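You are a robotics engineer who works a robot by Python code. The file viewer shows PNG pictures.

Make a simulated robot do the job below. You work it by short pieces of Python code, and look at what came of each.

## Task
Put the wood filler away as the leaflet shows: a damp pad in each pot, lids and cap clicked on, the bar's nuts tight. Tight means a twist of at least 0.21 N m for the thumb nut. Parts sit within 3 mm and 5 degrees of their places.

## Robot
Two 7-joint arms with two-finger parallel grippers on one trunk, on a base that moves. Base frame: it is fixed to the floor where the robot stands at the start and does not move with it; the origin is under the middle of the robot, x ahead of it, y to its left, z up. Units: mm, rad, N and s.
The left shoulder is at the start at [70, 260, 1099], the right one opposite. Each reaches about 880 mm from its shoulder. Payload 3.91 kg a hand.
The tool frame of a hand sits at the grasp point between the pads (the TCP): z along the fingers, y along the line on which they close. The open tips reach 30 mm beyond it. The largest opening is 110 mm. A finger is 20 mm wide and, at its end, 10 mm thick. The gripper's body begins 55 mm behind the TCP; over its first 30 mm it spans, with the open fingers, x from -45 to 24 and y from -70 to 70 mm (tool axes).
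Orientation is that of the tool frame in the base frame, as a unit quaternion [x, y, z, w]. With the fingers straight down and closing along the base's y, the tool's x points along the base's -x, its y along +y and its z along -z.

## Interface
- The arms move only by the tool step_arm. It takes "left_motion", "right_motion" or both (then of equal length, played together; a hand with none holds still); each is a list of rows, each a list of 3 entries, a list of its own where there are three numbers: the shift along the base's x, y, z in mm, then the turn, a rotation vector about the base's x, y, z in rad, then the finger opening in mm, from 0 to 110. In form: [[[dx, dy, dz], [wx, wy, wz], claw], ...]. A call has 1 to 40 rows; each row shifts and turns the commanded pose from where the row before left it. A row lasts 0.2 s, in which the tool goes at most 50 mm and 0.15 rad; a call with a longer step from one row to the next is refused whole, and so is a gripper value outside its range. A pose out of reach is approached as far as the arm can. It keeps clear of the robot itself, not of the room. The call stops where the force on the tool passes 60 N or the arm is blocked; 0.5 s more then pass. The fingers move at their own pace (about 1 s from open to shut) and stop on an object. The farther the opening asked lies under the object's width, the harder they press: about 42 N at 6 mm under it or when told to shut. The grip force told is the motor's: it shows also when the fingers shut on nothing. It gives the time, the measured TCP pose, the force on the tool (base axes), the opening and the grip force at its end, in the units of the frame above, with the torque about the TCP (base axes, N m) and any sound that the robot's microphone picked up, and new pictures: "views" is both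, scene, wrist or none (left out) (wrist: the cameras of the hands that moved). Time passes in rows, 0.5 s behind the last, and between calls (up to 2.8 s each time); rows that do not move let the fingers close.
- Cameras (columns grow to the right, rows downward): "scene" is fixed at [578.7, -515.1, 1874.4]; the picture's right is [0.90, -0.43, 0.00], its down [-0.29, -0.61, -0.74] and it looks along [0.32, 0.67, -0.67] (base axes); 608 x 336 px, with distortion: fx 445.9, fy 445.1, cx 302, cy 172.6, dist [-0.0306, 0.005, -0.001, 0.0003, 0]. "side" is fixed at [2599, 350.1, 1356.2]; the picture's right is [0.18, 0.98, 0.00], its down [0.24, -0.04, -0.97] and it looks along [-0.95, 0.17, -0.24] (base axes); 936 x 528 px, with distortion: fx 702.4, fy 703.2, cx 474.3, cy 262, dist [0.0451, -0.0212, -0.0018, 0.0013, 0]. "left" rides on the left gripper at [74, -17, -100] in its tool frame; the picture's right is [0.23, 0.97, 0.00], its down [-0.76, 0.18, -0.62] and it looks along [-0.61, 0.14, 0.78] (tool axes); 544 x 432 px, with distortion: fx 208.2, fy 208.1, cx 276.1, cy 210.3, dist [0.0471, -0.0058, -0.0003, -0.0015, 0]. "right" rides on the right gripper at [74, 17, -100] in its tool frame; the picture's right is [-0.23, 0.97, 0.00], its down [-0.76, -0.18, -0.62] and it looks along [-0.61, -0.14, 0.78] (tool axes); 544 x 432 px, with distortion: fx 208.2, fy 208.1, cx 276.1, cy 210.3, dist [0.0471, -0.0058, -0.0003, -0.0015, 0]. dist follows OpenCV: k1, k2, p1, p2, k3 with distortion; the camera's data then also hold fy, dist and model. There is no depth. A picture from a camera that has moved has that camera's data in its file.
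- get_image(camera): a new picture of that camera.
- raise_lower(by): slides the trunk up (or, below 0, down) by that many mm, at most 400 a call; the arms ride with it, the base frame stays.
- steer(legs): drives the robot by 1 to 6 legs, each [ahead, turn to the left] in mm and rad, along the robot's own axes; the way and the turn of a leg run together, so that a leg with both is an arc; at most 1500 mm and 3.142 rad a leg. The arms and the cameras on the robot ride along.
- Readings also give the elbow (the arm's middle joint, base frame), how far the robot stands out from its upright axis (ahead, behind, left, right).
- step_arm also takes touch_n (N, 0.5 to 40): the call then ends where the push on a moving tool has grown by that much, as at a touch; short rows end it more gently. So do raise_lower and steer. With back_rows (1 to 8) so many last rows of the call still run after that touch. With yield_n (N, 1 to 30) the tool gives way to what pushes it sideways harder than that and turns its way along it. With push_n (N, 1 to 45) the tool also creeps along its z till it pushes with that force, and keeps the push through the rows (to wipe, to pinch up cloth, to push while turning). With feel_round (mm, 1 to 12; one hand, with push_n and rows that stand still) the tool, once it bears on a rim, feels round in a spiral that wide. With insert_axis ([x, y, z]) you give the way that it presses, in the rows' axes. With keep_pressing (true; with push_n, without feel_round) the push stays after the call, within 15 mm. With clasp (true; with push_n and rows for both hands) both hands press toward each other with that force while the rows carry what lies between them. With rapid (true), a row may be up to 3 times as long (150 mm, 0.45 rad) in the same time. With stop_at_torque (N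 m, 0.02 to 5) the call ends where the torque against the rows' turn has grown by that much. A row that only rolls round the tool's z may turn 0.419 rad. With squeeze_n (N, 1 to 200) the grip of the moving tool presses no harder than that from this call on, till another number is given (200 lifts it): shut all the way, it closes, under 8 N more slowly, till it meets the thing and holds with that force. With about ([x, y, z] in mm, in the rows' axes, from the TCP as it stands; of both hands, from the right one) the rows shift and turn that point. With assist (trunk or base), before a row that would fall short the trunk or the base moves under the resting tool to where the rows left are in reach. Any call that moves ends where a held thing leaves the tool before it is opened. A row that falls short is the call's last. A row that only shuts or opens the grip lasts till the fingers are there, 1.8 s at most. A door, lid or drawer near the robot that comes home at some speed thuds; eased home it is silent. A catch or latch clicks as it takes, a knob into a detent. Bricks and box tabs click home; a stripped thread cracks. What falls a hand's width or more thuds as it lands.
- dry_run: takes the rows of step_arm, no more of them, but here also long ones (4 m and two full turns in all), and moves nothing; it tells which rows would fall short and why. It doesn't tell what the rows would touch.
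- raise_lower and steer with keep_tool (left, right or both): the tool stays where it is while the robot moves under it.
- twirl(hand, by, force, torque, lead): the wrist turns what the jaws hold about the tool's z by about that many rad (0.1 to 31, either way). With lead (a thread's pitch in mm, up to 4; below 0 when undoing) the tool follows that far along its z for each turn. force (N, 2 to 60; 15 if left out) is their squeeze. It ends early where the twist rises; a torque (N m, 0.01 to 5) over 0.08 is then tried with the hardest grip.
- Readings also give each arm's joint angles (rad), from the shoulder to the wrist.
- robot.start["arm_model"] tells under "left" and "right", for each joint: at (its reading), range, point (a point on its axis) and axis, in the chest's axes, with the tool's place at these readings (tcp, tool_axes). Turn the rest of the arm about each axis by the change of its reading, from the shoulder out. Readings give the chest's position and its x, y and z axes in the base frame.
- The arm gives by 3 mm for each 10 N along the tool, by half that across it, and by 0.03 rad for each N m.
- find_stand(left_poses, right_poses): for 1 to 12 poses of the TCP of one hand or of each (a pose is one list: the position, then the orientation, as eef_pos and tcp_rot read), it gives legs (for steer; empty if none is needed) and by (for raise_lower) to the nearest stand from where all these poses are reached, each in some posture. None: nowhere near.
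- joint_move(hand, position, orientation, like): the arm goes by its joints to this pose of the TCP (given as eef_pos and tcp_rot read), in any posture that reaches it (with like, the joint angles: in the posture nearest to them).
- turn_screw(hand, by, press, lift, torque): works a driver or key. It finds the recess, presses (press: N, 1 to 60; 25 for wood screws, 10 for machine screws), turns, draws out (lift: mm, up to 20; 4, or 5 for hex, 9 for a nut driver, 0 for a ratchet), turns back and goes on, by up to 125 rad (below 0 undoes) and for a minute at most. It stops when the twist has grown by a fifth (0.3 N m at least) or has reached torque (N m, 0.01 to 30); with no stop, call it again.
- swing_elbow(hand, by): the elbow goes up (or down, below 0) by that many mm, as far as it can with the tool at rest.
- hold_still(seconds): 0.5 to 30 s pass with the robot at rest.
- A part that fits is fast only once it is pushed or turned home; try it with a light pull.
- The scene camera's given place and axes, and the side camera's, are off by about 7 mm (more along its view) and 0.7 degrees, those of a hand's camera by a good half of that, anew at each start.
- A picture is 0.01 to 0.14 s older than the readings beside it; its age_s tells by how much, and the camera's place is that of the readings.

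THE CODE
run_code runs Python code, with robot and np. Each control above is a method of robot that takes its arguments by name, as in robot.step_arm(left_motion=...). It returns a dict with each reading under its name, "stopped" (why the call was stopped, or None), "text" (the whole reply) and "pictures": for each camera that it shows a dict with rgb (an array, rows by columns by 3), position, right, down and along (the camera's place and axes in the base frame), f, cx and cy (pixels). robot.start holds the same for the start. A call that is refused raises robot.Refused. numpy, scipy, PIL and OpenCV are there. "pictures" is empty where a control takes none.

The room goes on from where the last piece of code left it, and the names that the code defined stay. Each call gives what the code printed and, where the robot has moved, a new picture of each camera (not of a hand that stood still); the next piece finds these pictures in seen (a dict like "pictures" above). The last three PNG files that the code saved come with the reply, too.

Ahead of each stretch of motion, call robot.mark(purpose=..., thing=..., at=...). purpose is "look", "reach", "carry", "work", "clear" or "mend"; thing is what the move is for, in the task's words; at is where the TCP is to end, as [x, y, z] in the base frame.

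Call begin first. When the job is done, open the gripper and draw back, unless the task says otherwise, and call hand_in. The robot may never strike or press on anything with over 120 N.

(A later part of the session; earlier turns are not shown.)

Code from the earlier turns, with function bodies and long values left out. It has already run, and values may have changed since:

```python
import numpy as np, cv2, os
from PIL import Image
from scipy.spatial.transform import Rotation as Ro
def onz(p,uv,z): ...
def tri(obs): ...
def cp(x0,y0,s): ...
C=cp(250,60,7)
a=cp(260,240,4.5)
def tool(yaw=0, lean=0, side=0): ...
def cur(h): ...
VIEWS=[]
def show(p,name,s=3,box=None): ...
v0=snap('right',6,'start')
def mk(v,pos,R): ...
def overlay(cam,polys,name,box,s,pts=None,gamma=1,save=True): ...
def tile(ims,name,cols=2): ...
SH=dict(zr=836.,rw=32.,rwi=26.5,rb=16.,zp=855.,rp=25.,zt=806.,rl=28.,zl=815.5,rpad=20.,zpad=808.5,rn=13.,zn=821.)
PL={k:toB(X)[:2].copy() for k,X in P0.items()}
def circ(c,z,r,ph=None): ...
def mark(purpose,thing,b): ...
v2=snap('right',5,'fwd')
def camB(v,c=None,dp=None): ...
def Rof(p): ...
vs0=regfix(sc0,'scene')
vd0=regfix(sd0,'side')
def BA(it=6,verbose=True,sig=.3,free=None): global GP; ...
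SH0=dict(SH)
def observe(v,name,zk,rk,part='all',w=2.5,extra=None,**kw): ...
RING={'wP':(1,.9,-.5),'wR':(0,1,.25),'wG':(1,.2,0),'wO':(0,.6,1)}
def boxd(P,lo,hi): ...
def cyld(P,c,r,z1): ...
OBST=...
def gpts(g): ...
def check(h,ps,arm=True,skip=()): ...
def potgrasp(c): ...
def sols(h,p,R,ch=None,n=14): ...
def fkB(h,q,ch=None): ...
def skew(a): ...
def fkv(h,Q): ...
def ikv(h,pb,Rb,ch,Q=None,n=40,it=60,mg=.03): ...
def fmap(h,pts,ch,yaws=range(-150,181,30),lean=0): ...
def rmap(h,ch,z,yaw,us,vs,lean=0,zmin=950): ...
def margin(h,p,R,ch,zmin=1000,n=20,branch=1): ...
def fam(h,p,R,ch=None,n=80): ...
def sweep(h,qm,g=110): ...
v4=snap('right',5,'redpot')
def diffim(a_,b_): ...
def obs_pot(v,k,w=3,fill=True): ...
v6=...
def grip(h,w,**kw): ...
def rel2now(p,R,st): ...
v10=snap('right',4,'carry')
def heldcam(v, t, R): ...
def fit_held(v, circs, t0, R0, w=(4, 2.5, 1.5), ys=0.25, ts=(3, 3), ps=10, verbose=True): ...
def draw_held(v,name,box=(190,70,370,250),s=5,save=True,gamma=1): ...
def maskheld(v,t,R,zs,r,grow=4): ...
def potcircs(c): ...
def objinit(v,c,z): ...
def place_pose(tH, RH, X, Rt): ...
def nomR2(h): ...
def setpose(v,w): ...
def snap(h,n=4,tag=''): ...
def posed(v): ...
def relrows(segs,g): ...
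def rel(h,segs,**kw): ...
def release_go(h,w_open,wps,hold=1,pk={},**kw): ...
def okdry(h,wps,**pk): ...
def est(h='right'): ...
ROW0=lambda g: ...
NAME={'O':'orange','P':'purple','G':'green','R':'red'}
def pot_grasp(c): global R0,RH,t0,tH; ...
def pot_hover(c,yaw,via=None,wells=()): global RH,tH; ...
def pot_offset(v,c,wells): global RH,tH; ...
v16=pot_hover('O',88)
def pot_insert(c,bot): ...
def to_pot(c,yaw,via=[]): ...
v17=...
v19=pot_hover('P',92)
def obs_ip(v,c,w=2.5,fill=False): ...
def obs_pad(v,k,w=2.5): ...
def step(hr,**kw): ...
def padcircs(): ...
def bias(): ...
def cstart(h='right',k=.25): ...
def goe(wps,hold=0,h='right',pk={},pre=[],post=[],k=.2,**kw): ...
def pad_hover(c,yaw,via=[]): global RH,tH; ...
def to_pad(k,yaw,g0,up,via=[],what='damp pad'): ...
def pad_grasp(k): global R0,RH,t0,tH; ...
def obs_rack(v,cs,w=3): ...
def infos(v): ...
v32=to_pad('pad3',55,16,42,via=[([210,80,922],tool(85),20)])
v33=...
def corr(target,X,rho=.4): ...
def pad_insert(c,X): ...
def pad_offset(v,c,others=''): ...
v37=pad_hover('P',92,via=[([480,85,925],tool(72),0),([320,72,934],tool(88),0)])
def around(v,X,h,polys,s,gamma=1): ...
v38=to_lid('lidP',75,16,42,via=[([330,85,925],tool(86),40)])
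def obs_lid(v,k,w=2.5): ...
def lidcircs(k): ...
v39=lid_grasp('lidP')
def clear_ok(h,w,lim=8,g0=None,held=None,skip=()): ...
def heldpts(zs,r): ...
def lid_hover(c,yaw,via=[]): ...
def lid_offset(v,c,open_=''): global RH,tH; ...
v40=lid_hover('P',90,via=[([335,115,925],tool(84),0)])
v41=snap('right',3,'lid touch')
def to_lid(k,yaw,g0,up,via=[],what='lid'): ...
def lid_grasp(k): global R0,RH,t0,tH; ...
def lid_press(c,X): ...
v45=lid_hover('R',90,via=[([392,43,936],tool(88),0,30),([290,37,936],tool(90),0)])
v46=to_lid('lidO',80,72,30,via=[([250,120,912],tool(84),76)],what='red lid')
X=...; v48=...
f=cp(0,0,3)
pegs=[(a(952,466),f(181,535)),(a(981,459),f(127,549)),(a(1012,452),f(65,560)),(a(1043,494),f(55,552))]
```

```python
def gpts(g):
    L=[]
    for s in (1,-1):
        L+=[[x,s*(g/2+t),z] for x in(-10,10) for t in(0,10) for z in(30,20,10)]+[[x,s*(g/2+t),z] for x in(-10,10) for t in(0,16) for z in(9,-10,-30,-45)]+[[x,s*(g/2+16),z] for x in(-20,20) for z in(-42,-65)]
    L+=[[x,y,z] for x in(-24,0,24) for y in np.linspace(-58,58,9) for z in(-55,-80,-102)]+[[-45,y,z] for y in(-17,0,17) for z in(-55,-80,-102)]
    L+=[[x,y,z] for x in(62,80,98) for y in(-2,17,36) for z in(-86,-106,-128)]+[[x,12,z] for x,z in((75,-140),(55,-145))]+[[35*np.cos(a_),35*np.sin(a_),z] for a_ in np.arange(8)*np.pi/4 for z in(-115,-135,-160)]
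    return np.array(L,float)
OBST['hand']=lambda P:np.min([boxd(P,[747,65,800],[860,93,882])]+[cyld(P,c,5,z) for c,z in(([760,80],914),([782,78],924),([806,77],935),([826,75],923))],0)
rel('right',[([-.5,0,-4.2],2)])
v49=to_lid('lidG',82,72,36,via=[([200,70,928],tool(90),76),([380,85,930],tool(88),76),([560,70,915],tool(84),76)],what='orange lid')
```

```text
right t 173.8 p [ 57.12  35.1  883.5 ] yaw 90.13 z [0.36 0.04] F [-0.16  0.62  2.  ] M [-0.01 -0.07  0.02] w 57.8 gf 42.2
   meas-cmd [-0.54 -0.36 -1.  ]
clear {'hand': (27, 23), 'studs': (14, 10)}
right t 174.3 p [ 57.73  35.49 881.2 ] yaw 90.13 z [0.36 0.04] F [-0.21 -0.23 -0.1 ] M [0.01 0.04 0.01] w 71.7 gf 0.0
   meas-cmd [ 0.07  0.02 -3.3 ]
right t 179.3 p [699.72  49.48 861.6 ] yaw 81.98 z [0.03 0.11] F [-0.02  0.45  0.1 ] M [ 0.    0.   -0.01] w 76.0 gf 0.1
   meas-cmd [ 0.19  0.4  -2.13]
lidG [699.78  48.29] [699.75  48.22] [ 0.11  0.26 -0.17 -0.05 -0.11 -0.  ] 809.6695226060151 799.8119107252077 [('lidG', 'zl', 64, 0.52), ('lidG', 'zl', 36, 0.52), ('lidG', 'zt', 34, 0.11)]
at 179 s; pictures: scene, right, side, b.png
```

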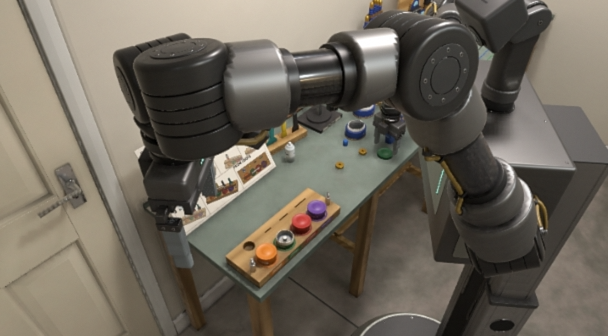

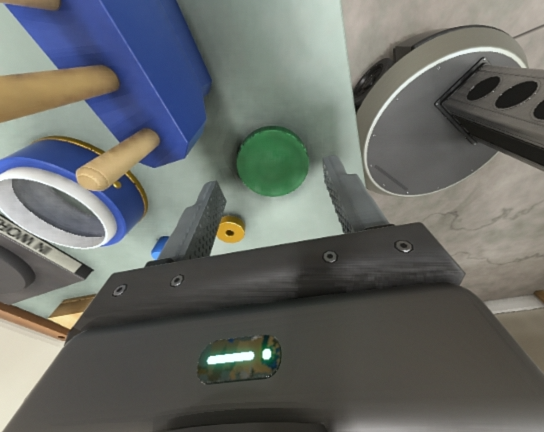

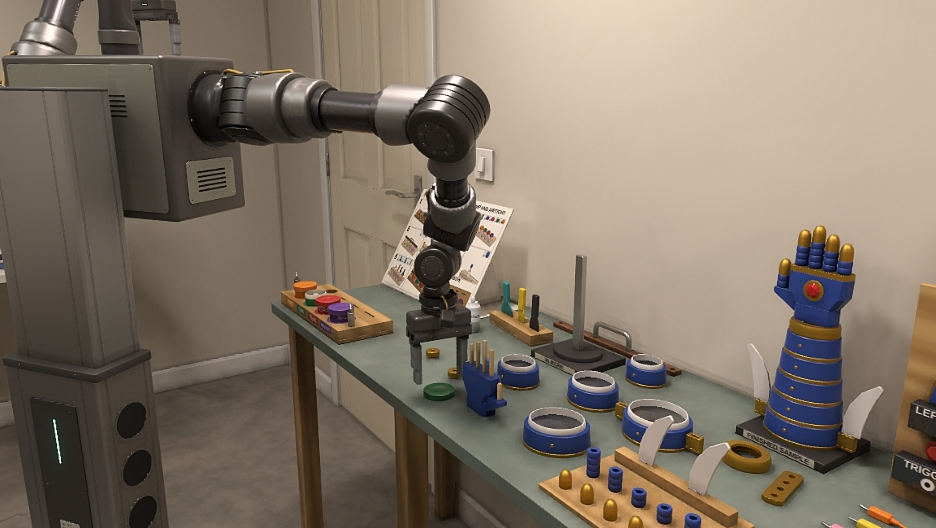

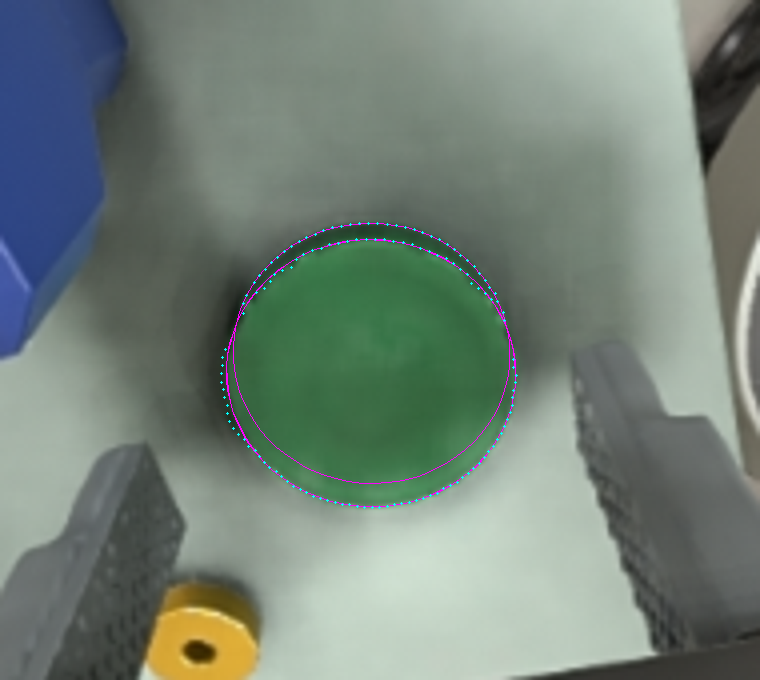

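```python
print(bias())
v50=lid_grasp('lidG')
v51=lid_hover('G',90,via=[([640,55,912],tool(83),0),([400,75,936],tool(87),0),([280,65,934],tool(90),0)])
if v51 is not None: X=lid_offset(v51,'G')
```

```text
[ 0.24 -0.67 -1.79]
right t 181.9 p [699.47  46.96 832.1 ] yaw 81.98 z [ 0.11 -0.03] F [-0.24 -0.55  0.3 ] M [ 0.01 -0.   -0.02] w 57.4 gf 42.1
   meas-cmd [ 0.01 -1.54 -1.92]
held t [ 0.23 -0.11 23.02] up [ 0.  0. -1.] dx [-0.82  0.59  0.98  0.09 -0.03] +- [0.11 0.07 0.25 0.24 0.21] rms 0.36
expected [ 1.05 -0.7  22.04]
clear {'hand': (18, 0), 'studs': (16, 12)}
right t 186.6 p [135.53  32.48 898.2 ] yaw 89.90 z [ 0.06 -0.25] F [-0.48 -0.33 -0.4 ] M [0.   0.01 0.04] w 57.4 gf 41.9
   meas-cmd [ 2.23 -1.89 -1.24]
held t [ 0.15 -0.12 23.2 ] up [-0.01  0.   -1.  ] dx [-0.08 -0.01  0.18 -0.06 -0.53] +- [0.18 0.09 0.34 0.25 0.38] rms 0.53
lid [134.86  32.88 875.17] up [0.05 0.2 ] pot [133.63  33.75] [-0.31  0.42 -0.07  0.13  0.13 -0.07] [('wG', 'zr', 51, 0.09), ('wR', 'zr', 21, 0.09)]
at 187 s; pictures: scene, right, side, c.png, a.png
```

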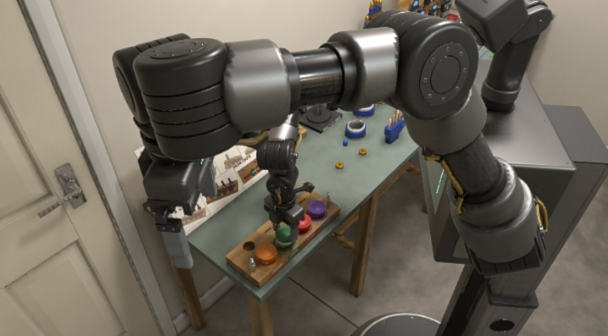

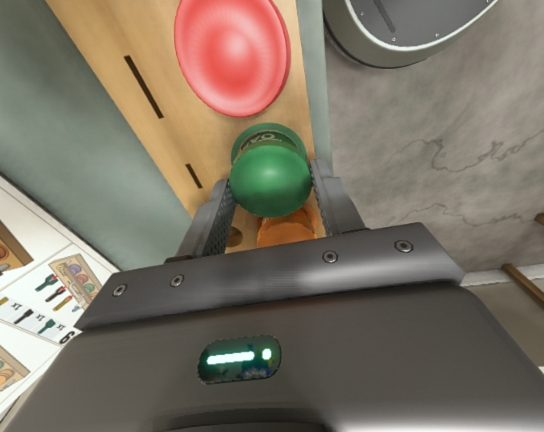

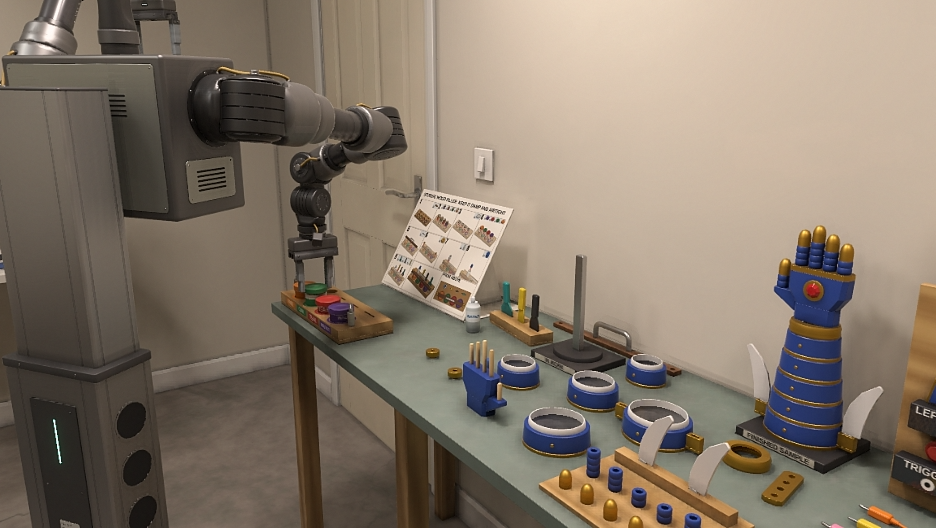

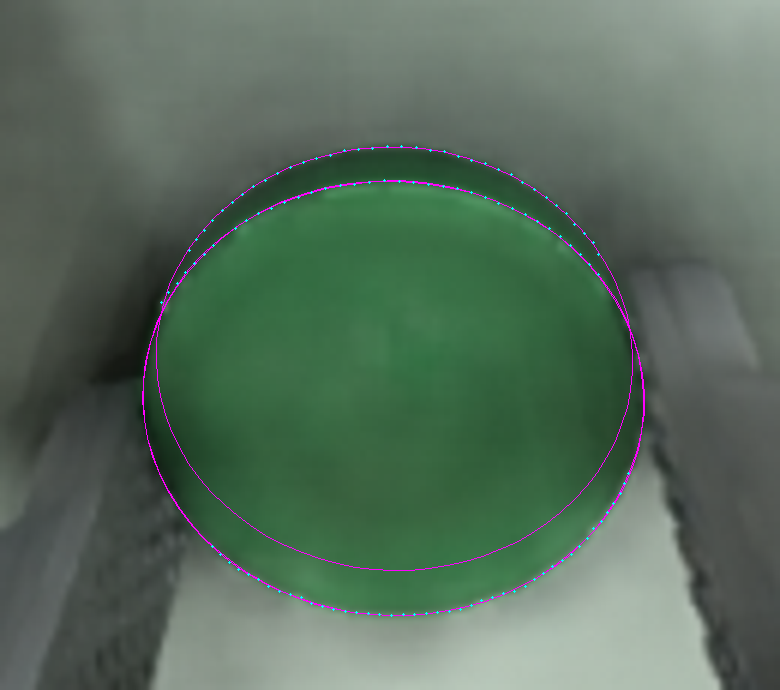

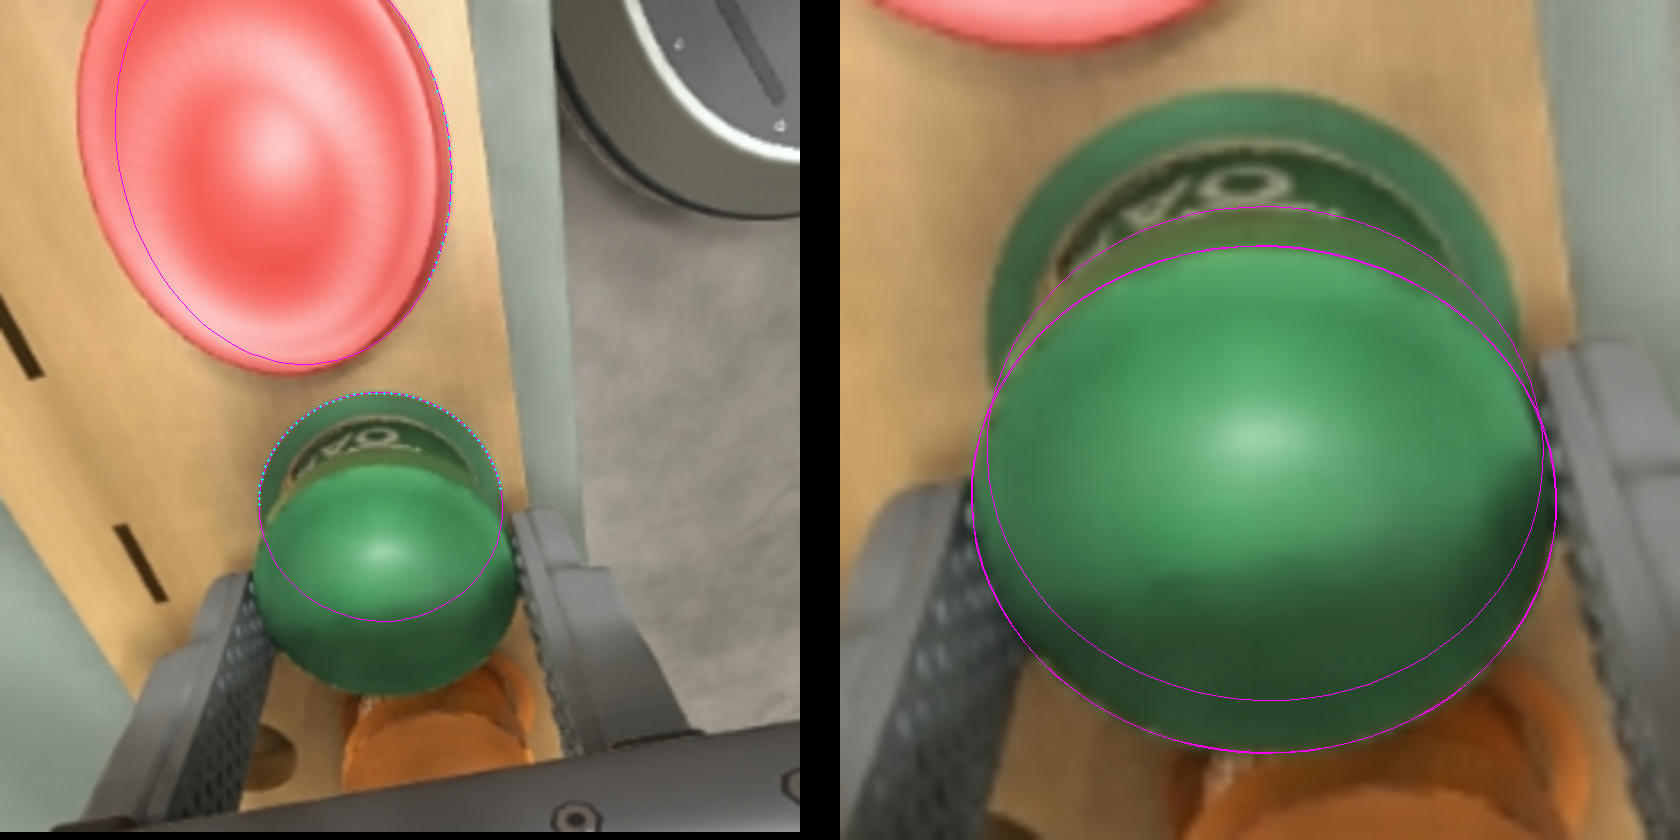

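```python
okl=lid_press('G',X)
PL['sR']=np.array([338.,36.]);PL['sL']=np.array([2.6,34.])
SH.update(zsh=866.,rsh=8.,zst=885.,rst=3.2);SH0.update(zsh=866.,rsh=8.,zst=885.,rst=3.2)
def studp(k): return [circ(PL[k],SH['zr'],SH['rsh']),circ(PL[k],SH['zsh'],SH['rsh']),circ(PL[k],SH['zsh'],4),circ(PL[k],SH['zst'],SH['rst'])]
for v in (v17,v39,v38,v41,v16,v48,v19): 
    if 'dp' not in v: print('no dp',v['tag'])
obs_lid(v39,'lidR',2.5);BA(verbose=False)
tile([around(v,np.r_[PL[k],860],h,studp(k),600/h/2,.8) for v,k,h in((v19,'sR',30),(v39,'sR',60),(v38,'sR',45),(v17,'sL',45),(v16,'sL',30),(v0,'sL',30))],'a.png',3)
```

```text
corr [-0.85  0.56]
right t 189.7 p [131.67  34.64 884.7 ] yaw 89.79 z [ 0.15 -0.38] F [-0.07 -0.41  0.8 ] M [0.04 0.   0.  ] w 57.4 gf 42.4
  >> stopped in row 13 (right hand): the force on the tool changed by as much as was asked; the commanded pose now lies on the row's line, as far along as the tool got ['heard: snap', "stopped in row 13 (right hand): the force on the tool changed by as much as was asked; the commanded pose now lies on the row's line, as far along as the tool got"]
   meas-cmd [-0.78 -0.3  -1.77]
down 13.490637910872124 lid top 861.6758502836143
right t 190.8 p [131.89  34.87 887.2 ] yaw 89.90 z [ 0.06 -0.25] F [ 0.84 -0.81 -2.1 ] M [ 0.01 -0.02  0.01] w 57.4 gf 42.0
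   meas-cmd [-0.57 -0.06 -3.77]
pulled 2.5
no dp held lidP
no dp lid touch
at 191 s; pictures: scene, right, side, b.png, a.png
```

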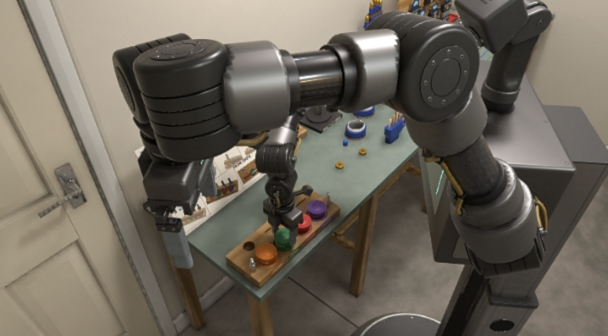

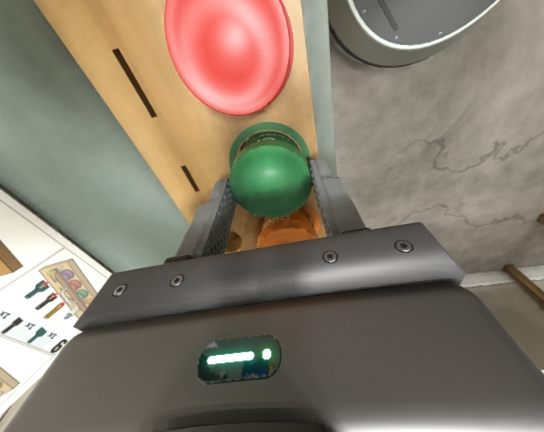

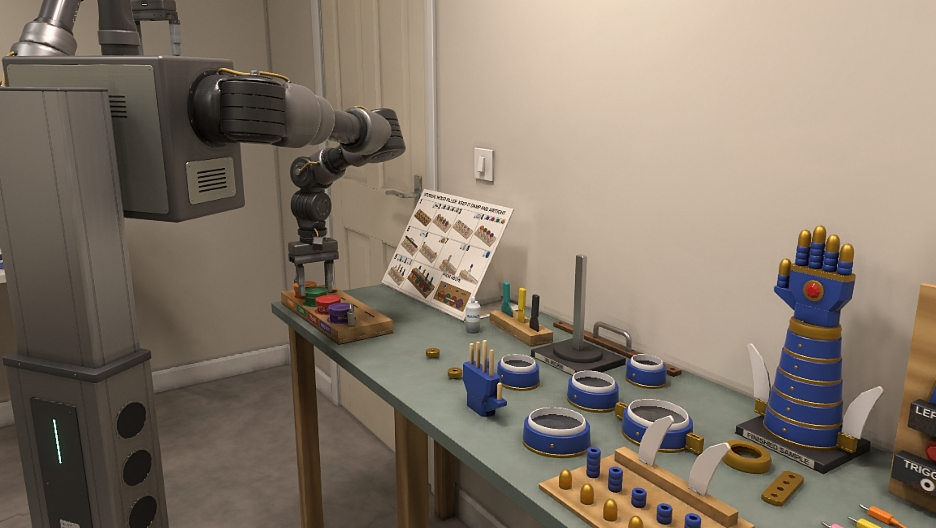

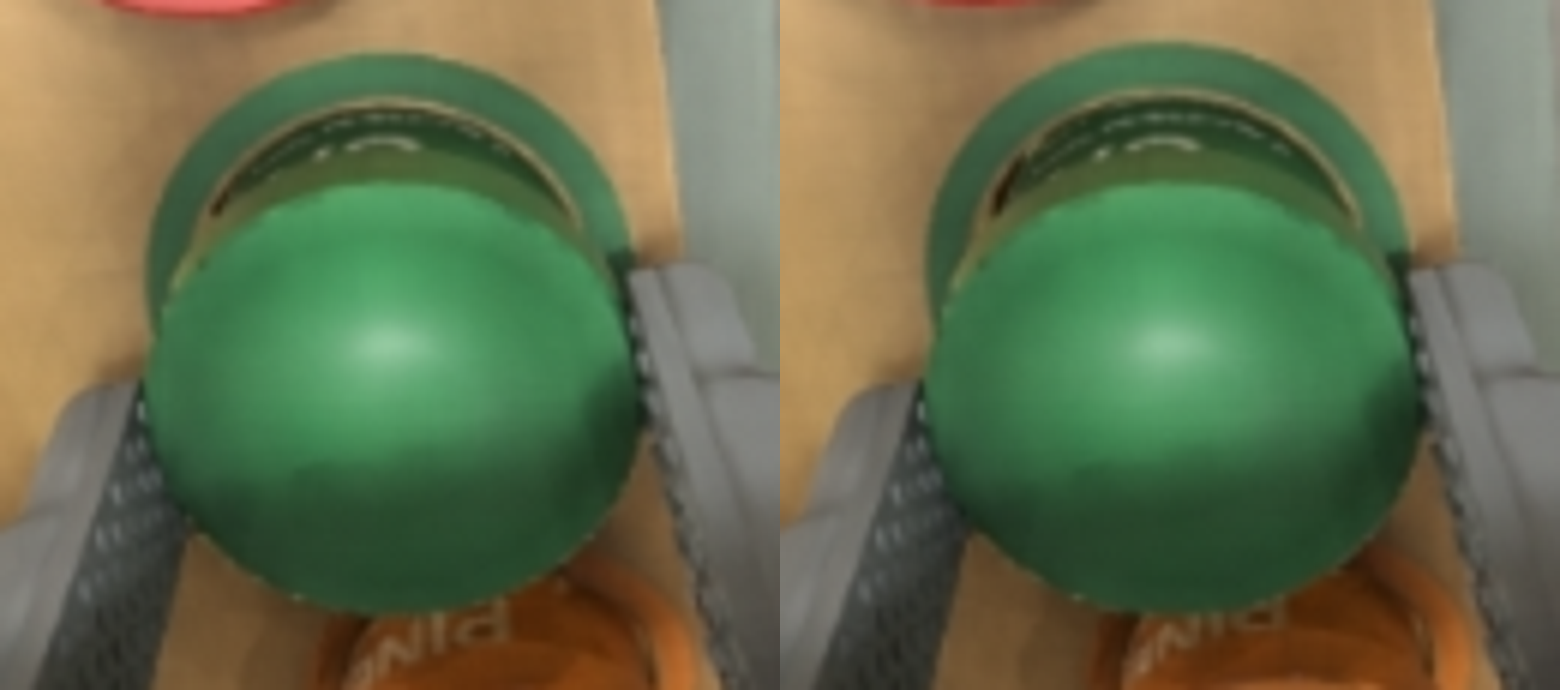

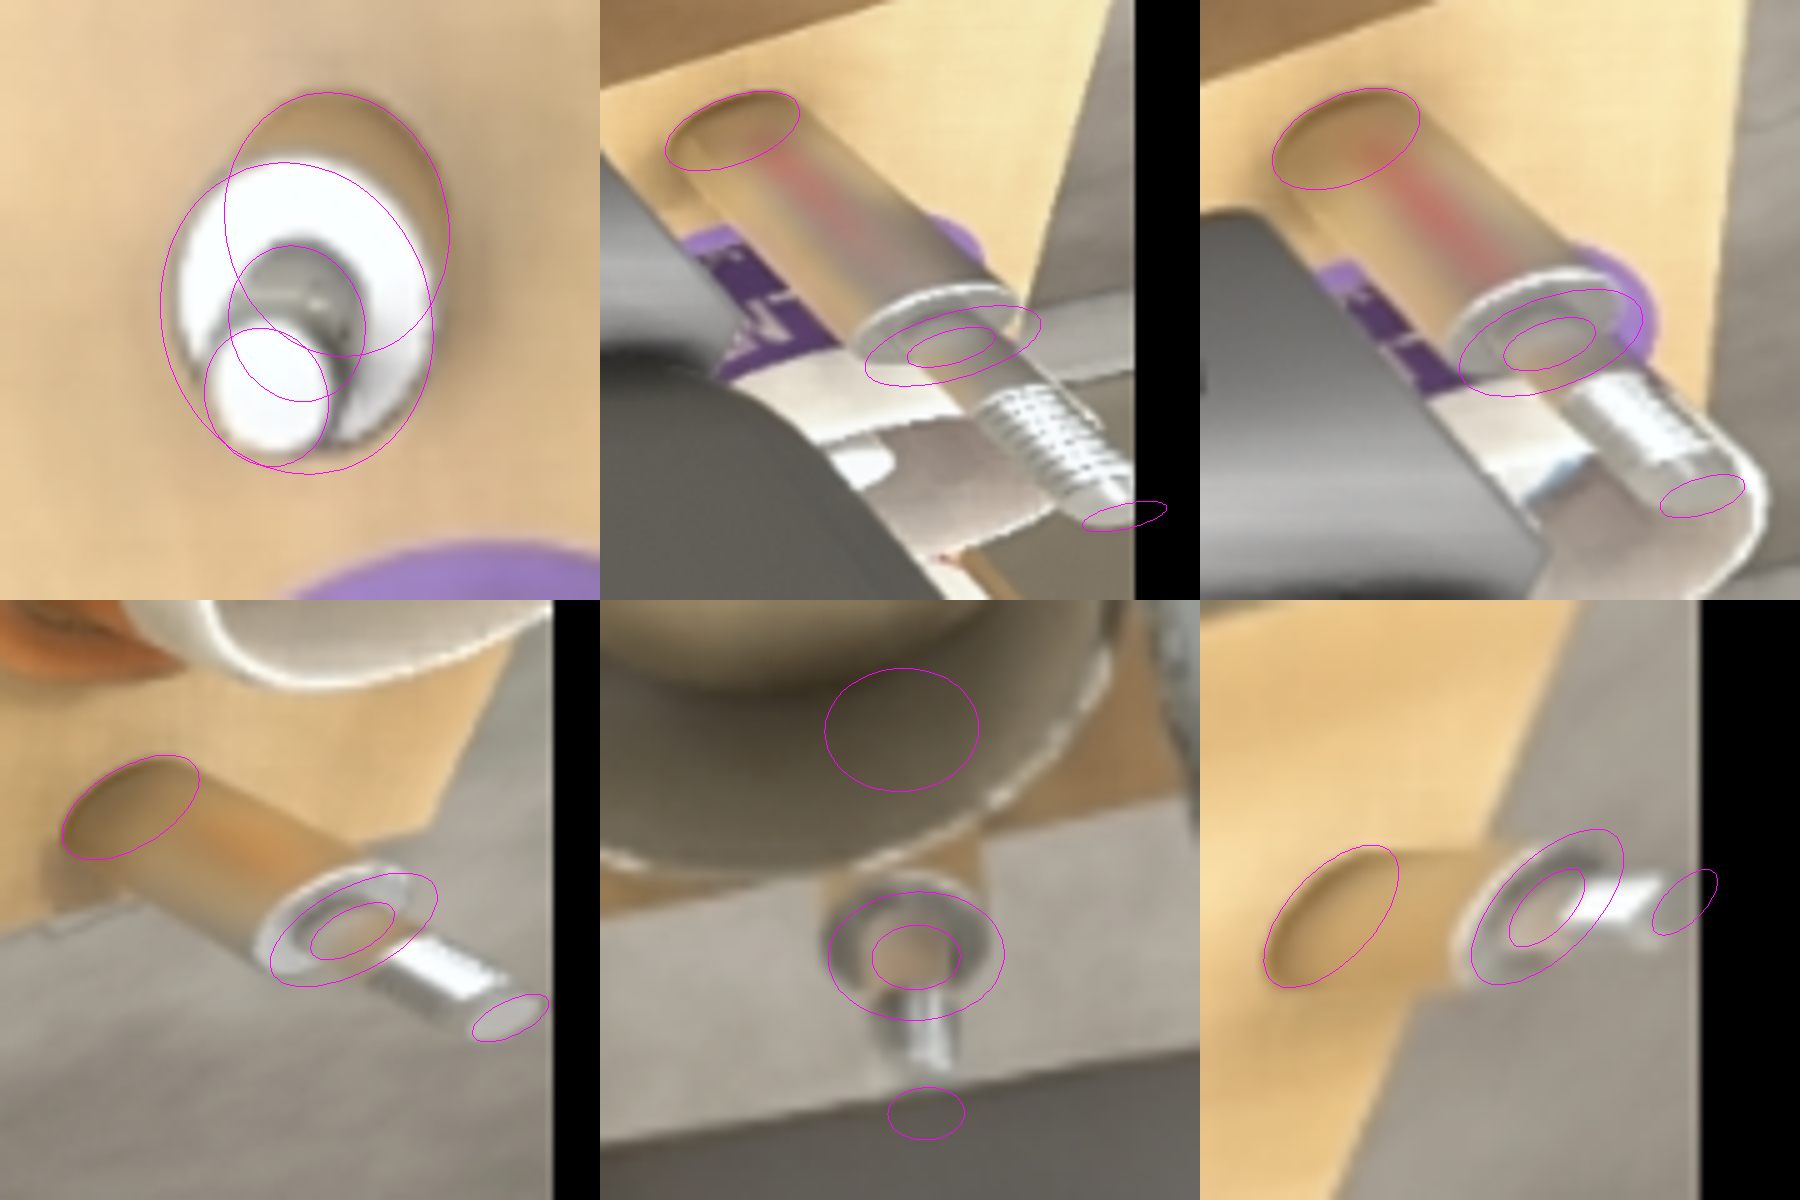

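```python
SH.update(zsh=863.7,zst=883.5,rst=3.0);SH0.update(zsh=863.7,zst=883.5,rst=3.0)
vP=[v for v in VIEWS if v.get('tag')=='pad in P'][0]
observe(v41,'wP','zr','rw',w=3,dirv=RING['wP'],extra=v40['xm'])
for i in range(3):
    w_=2.5 if i==0 else 1.5
    for v in (v19,v37,vP,v40,v41):
        observe(v,'sR','zr','rsh','near',w=w_,dirv=(1,1,1));observe(v,'sR','zsh','rsh2','near',w=w_,dirv=(-.3,-.5,-1)) if 'rsh2' in SH else None;observe(v,'sR','zst','rst','all',w=w_,dirv=(-1,-1,-1),thr=25)
    for v,k in ((v39,'sR'),(v38,'sR'),(v17,'sL'),(v0,'sL')):
        observe(v,k,'zr','rsh','near',w=w_,dirv=(1,1,1))
        if 'rsh2' in SH: observe(v,k,'zsh','rsh2','near',w=w_,dirv=(-.3,-.5,-1))
    SH.setdefault('rsh2',7.8);SH0['rsh2']=7.8
    BA(verbose=False)
print(PL['sR'],PL['sL'],np.linalg.norm(PL['sR']-PL['sL']),{k:round(SH[k],2) for k in('zsh','rsh','rsh2','zst','rst','zr')})
W4=np.array([PL['w'+c] for c in 'OGRP']);cW=W4.mean(0);dW=np.polyfit(np.arange(4)-1.5,W4,1)[0];print(cW,dW,np.linalg.norm(dW),cW+dW/np.linalg.norm(dW)*167.5,cW-dW/np.linalg.norm(dW)*167.5)
tile([around(v,np.r_[PL[k],860],h,studp(k),600/h/2,.8) for v,k,h in((v19,'sR',30),(v39,'sR',60),(v38,'sR',45),(v17,'sL',45),(v16,'sL',30),(v48,'sL',30))],'a.png',3)
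tile([Image.fromarray(x['rgb']).crop(bx).resize((1000,600),Image.BICUBIC) for x,bx in ((v4,(344,0,544,120)),(v6,(344,0,544,120)),(v10,(0,120,225,255)),(v33,(0,200,200,320)),(v32,(0,180,200,300)),(v2,(130,190,330,310)))],'b.png')
```

```text
[338.25  35.67] [ 2.81 34.29] 335.44011081586785 {'zsh': 862.82, 'rsh': 7.94, 'rsh2': 7.6, 'zst': 884.33, 'rst': 3.01, 'zr': 831.79}
[170.38  35.14] [74.91  0.3 ] 74.91469261146537 [337.88  35.81] [ 2.88 34.48]
at 191 s; pictures: a.png, b.png
```

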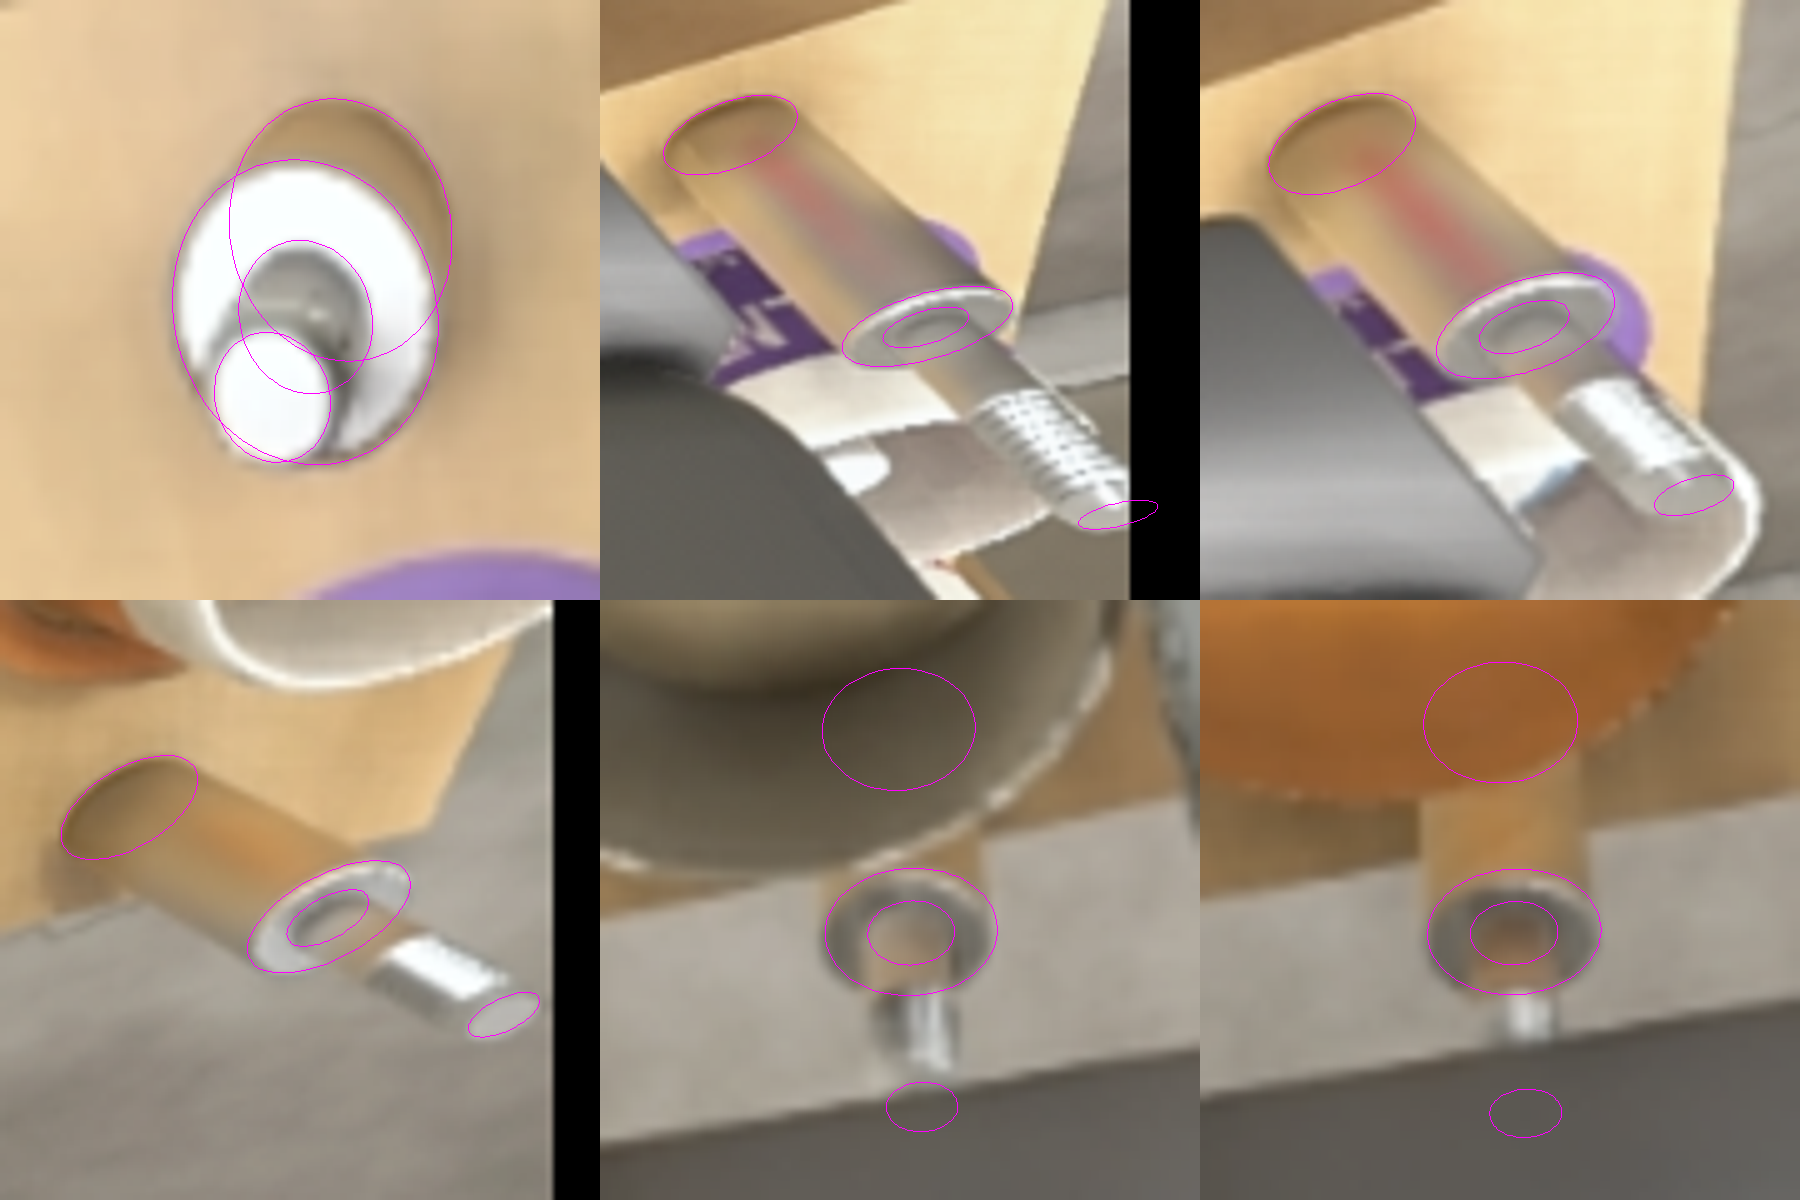

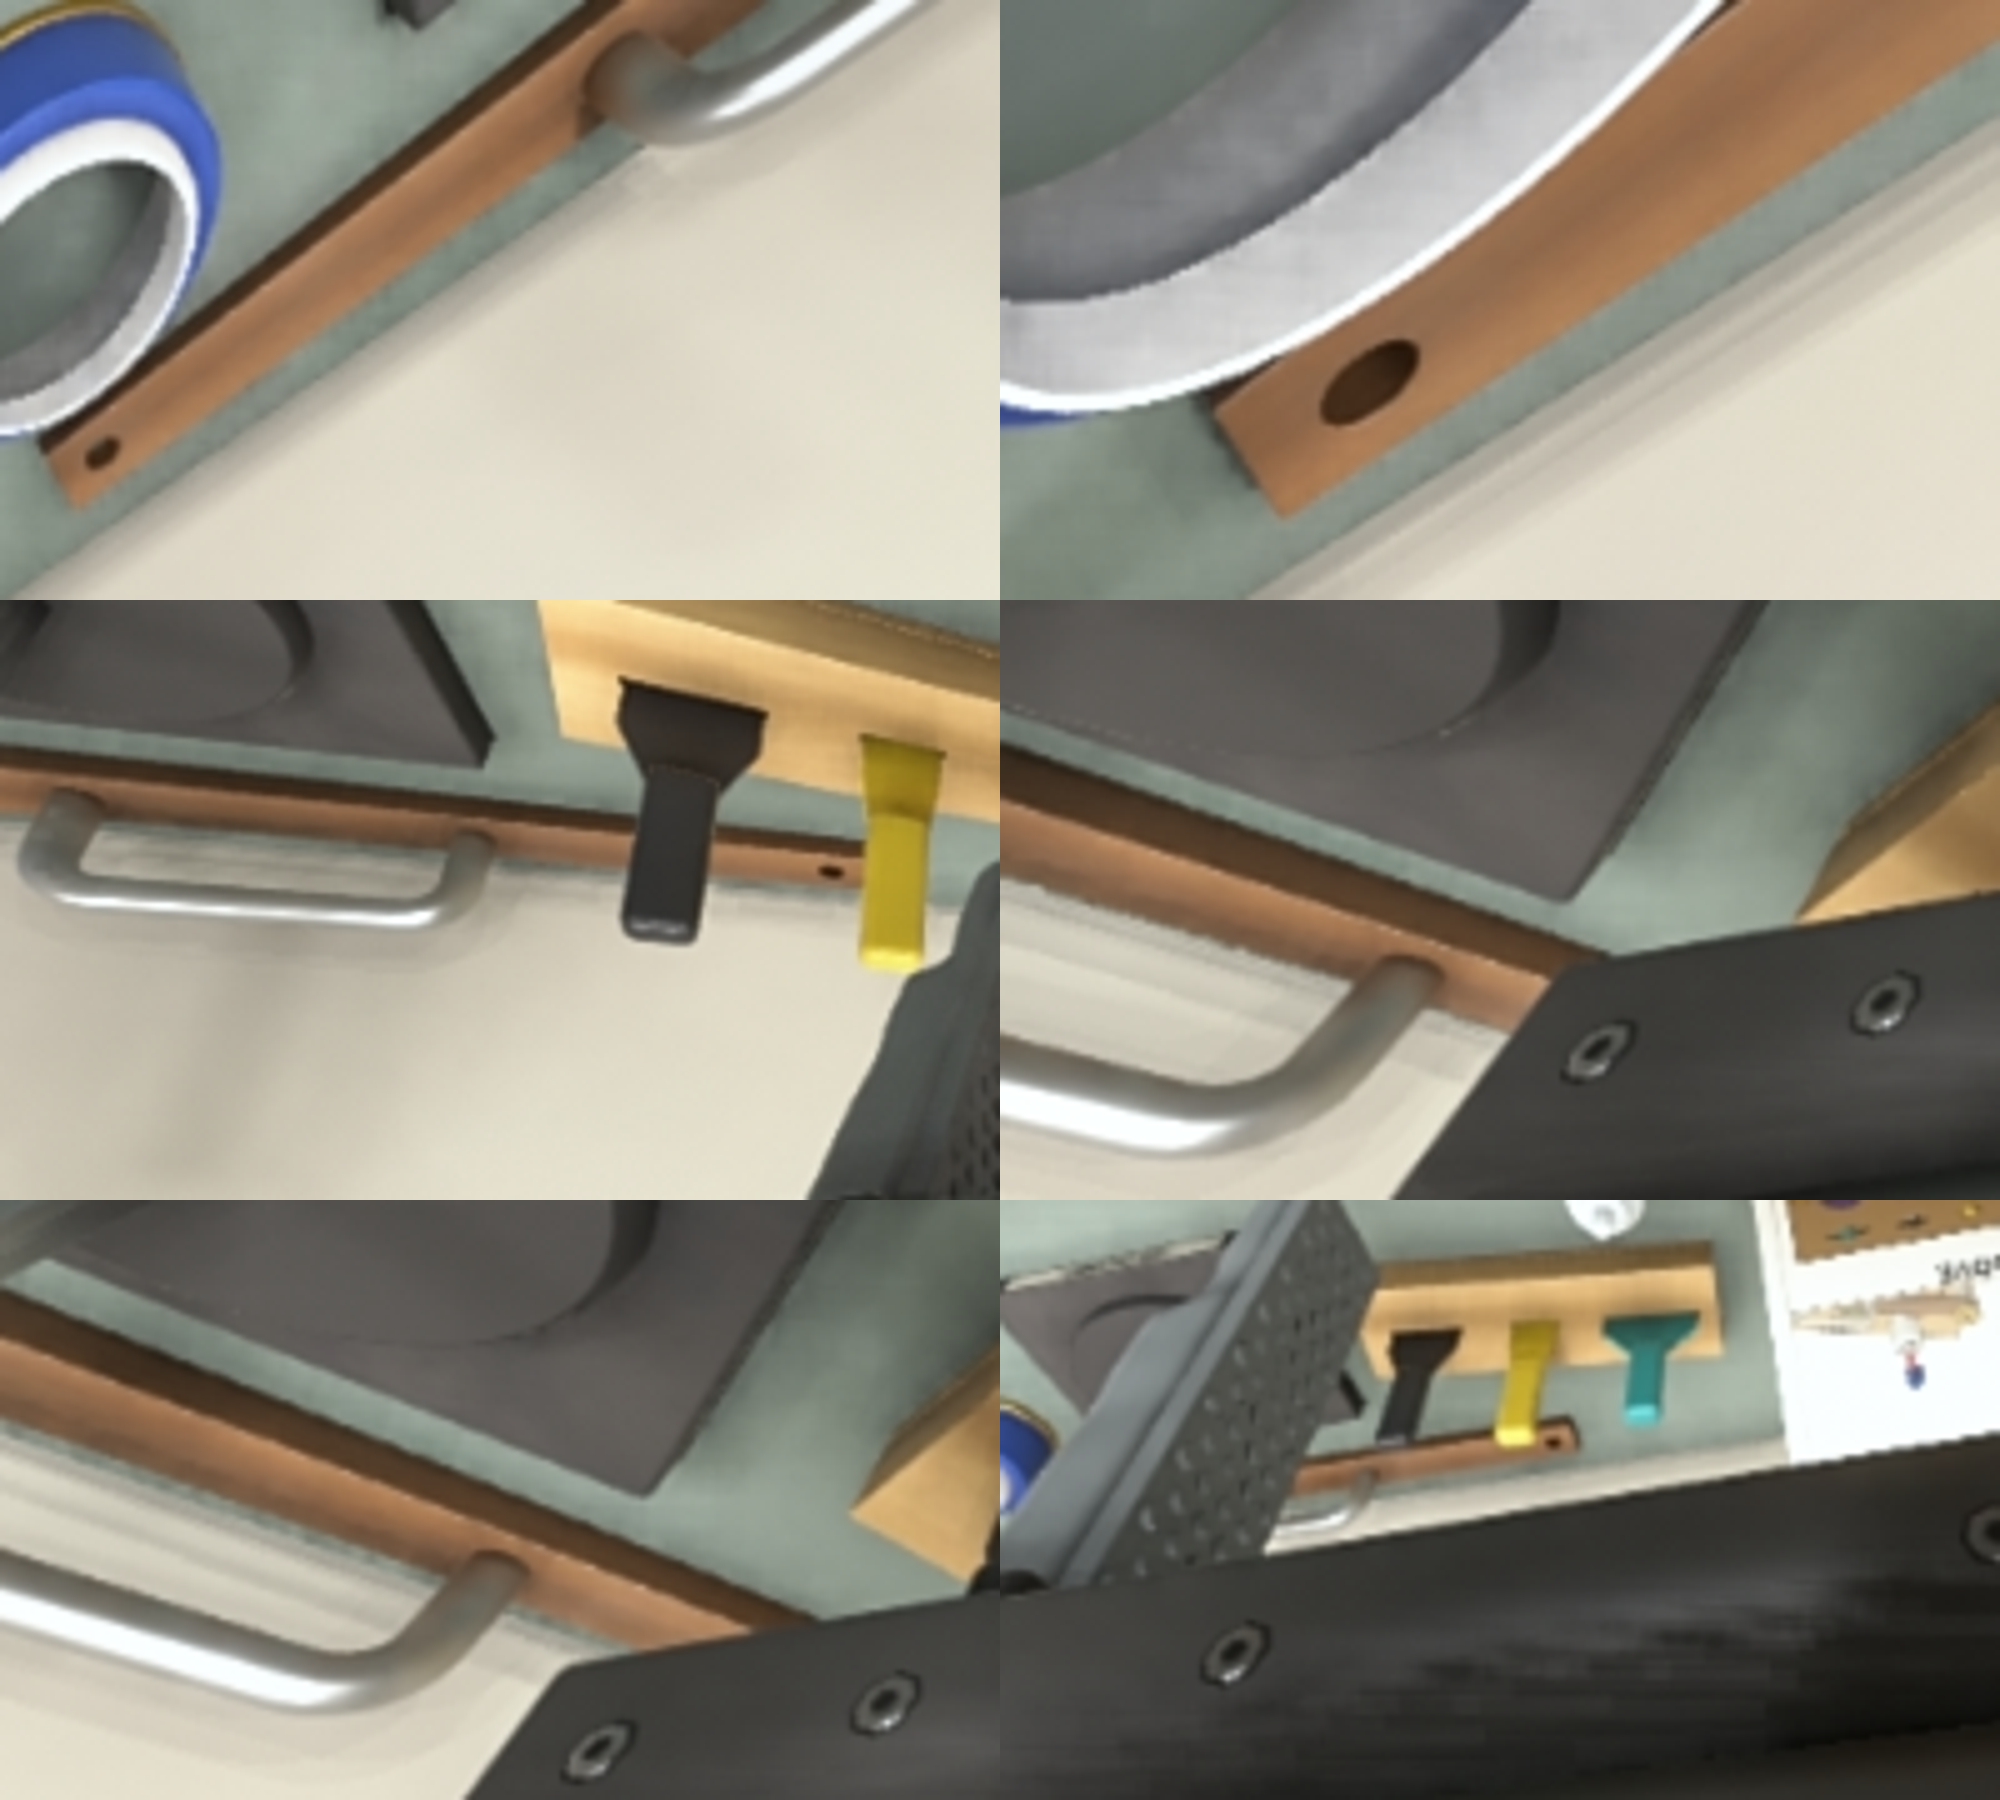

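```python
print(onz(camB(v6),(344+370/5-.5,382/5-.5),808),onz(camB(v4),(344+102/5-.5,453/5-.5),808),onz(camB(v10),(831/4.444-.5,120+272/4.444-.5),808),onz(camB(v2),(130+553/5-.5,190+243/5-.5),808))
BAR=dict(th=8.,hw=12.,hl=180.,hs=167.7,rh=5.,leg=48.,rr=6.,zh=30.)  # origin: centre of the top face
def barframe(x): return np.array([x[0],x[1],x[2]]),Ro.from_euler('zyx',[x[3],x[4],x[5]],degrees=True).as_matrix()
def cylsil(cam,a_,b_,r,n=20):
    out=[];d=(b_-a_)/np.linalg.norm(b_-a_);w=cam['position']-a_;w-=d*(w@d);D=np.linalg.norm(w);e1=w/D;e2=np.cross(d,e1);c=r/D;s_=np.sqrt(1-c*c)
    ax=a_+np.linspace(0,1,n)[:,None]*(b_-a_)
    return [(ax+r*(c*e1+sg*s_*e2),ax+r*(c*e1+sg*s_*e2)+d*.1,ax) for sg in(1,-1)]
def barcurves(cam,B):
    # in the bar's own frame; cam given in that frame
    out={};xs=np.linspace(-B['hl']+3,B['hl']-3,120);near=np.sign(cam['position'][1]) or -1
    def ln(y,z,yi,zi): 
        P=np.stack([xs,xs*0+y,xs*0+z],1);return P,P+[.1,0,0],np.stack([xs,xs*0+yi,xs*0+zi],1)
    out['far']=ln(-near*B['hw'],0,0,0);out['neartop']=ln(near*B['hw'],0,0,0);out['nearbot']=ln(near*B['hw'],-B['th'],near*B['hw'],0)
    ph=np.linspace(0,2*np.pi,24,endpoint=False)
    for s_,n in((-1,'L'),(1,'R')):
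        out['hole'+n]=(circ((s_*B['hs'],0),0,B['rh'],ph),circ((s_*B['hs'],0),0,B['rh'],ph+.01),np.array([[s_*B['hs'],0,0]]*24))
        ys=np.linspace(-9,9,10);P=np.stack([ys*0+s_*B['hl'],ys,ys*0],1);out['end'+n]=(P,P+[0,.1,0],P*[.9,1,1])
        for i,c in enumerate(cylsil(cam,np.array([s_*B['leg'],0,3.]),np.array([s_*B['leg'],0,B['zh']-12]),B['rr'],8)): out['leg%s%d'%(n,i)]=c
    for i,c in enumerate(cylsil(cam,np.array([-B['leg']+13,0,B['zh']]),np.array([B['leg']-13,0,B['zh']]),B['rr'],30)): out['top%d'%i]=c
    return out
def inframe(cam,t,R): return mk(cam,R.T@(cam['position']-t),R.T@Rof(cam))
def vis(cam,P):
    c=(P-cam['position'])@Rof(cam);return (c[:,2]>10)&(np.hypot(c[:,0],c[:,1])/np.maximum(c[:,2],1e-3)<1.8)
def drawbar(cam,x,B,box,s,pts=None,gamma=1):
    c=inframe(cam,*barframe(x));cs=barcurves(c,B);polys=[v[0][vis(c,v[0])] for v in cs.values()]
    return overlay(c,[p for p in polys if len(p)>1],'',box,s,pts,gamma,False)
xb=np.array([706.5,486.5,808.,0,0,0])
BV=((v4,(344,0,544,120)),(v6,(344,0,544,120)),(v10,(0,120,200,240)),(v33,(0,200,200,320)),(v32,(0,180,200,300)),(v2,(130,190,330,310)))
tile([drawbar(camB(v),xb,BAR,bx,5) for v,bx in BV],'b.png')
```

```text
[873.52 489.03 808.  ] [874.11 489.   808.  ] [537.92 486.63 808.  ] [538.71 485.83 808.  ]
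at 191 s; pictures: b.png
```

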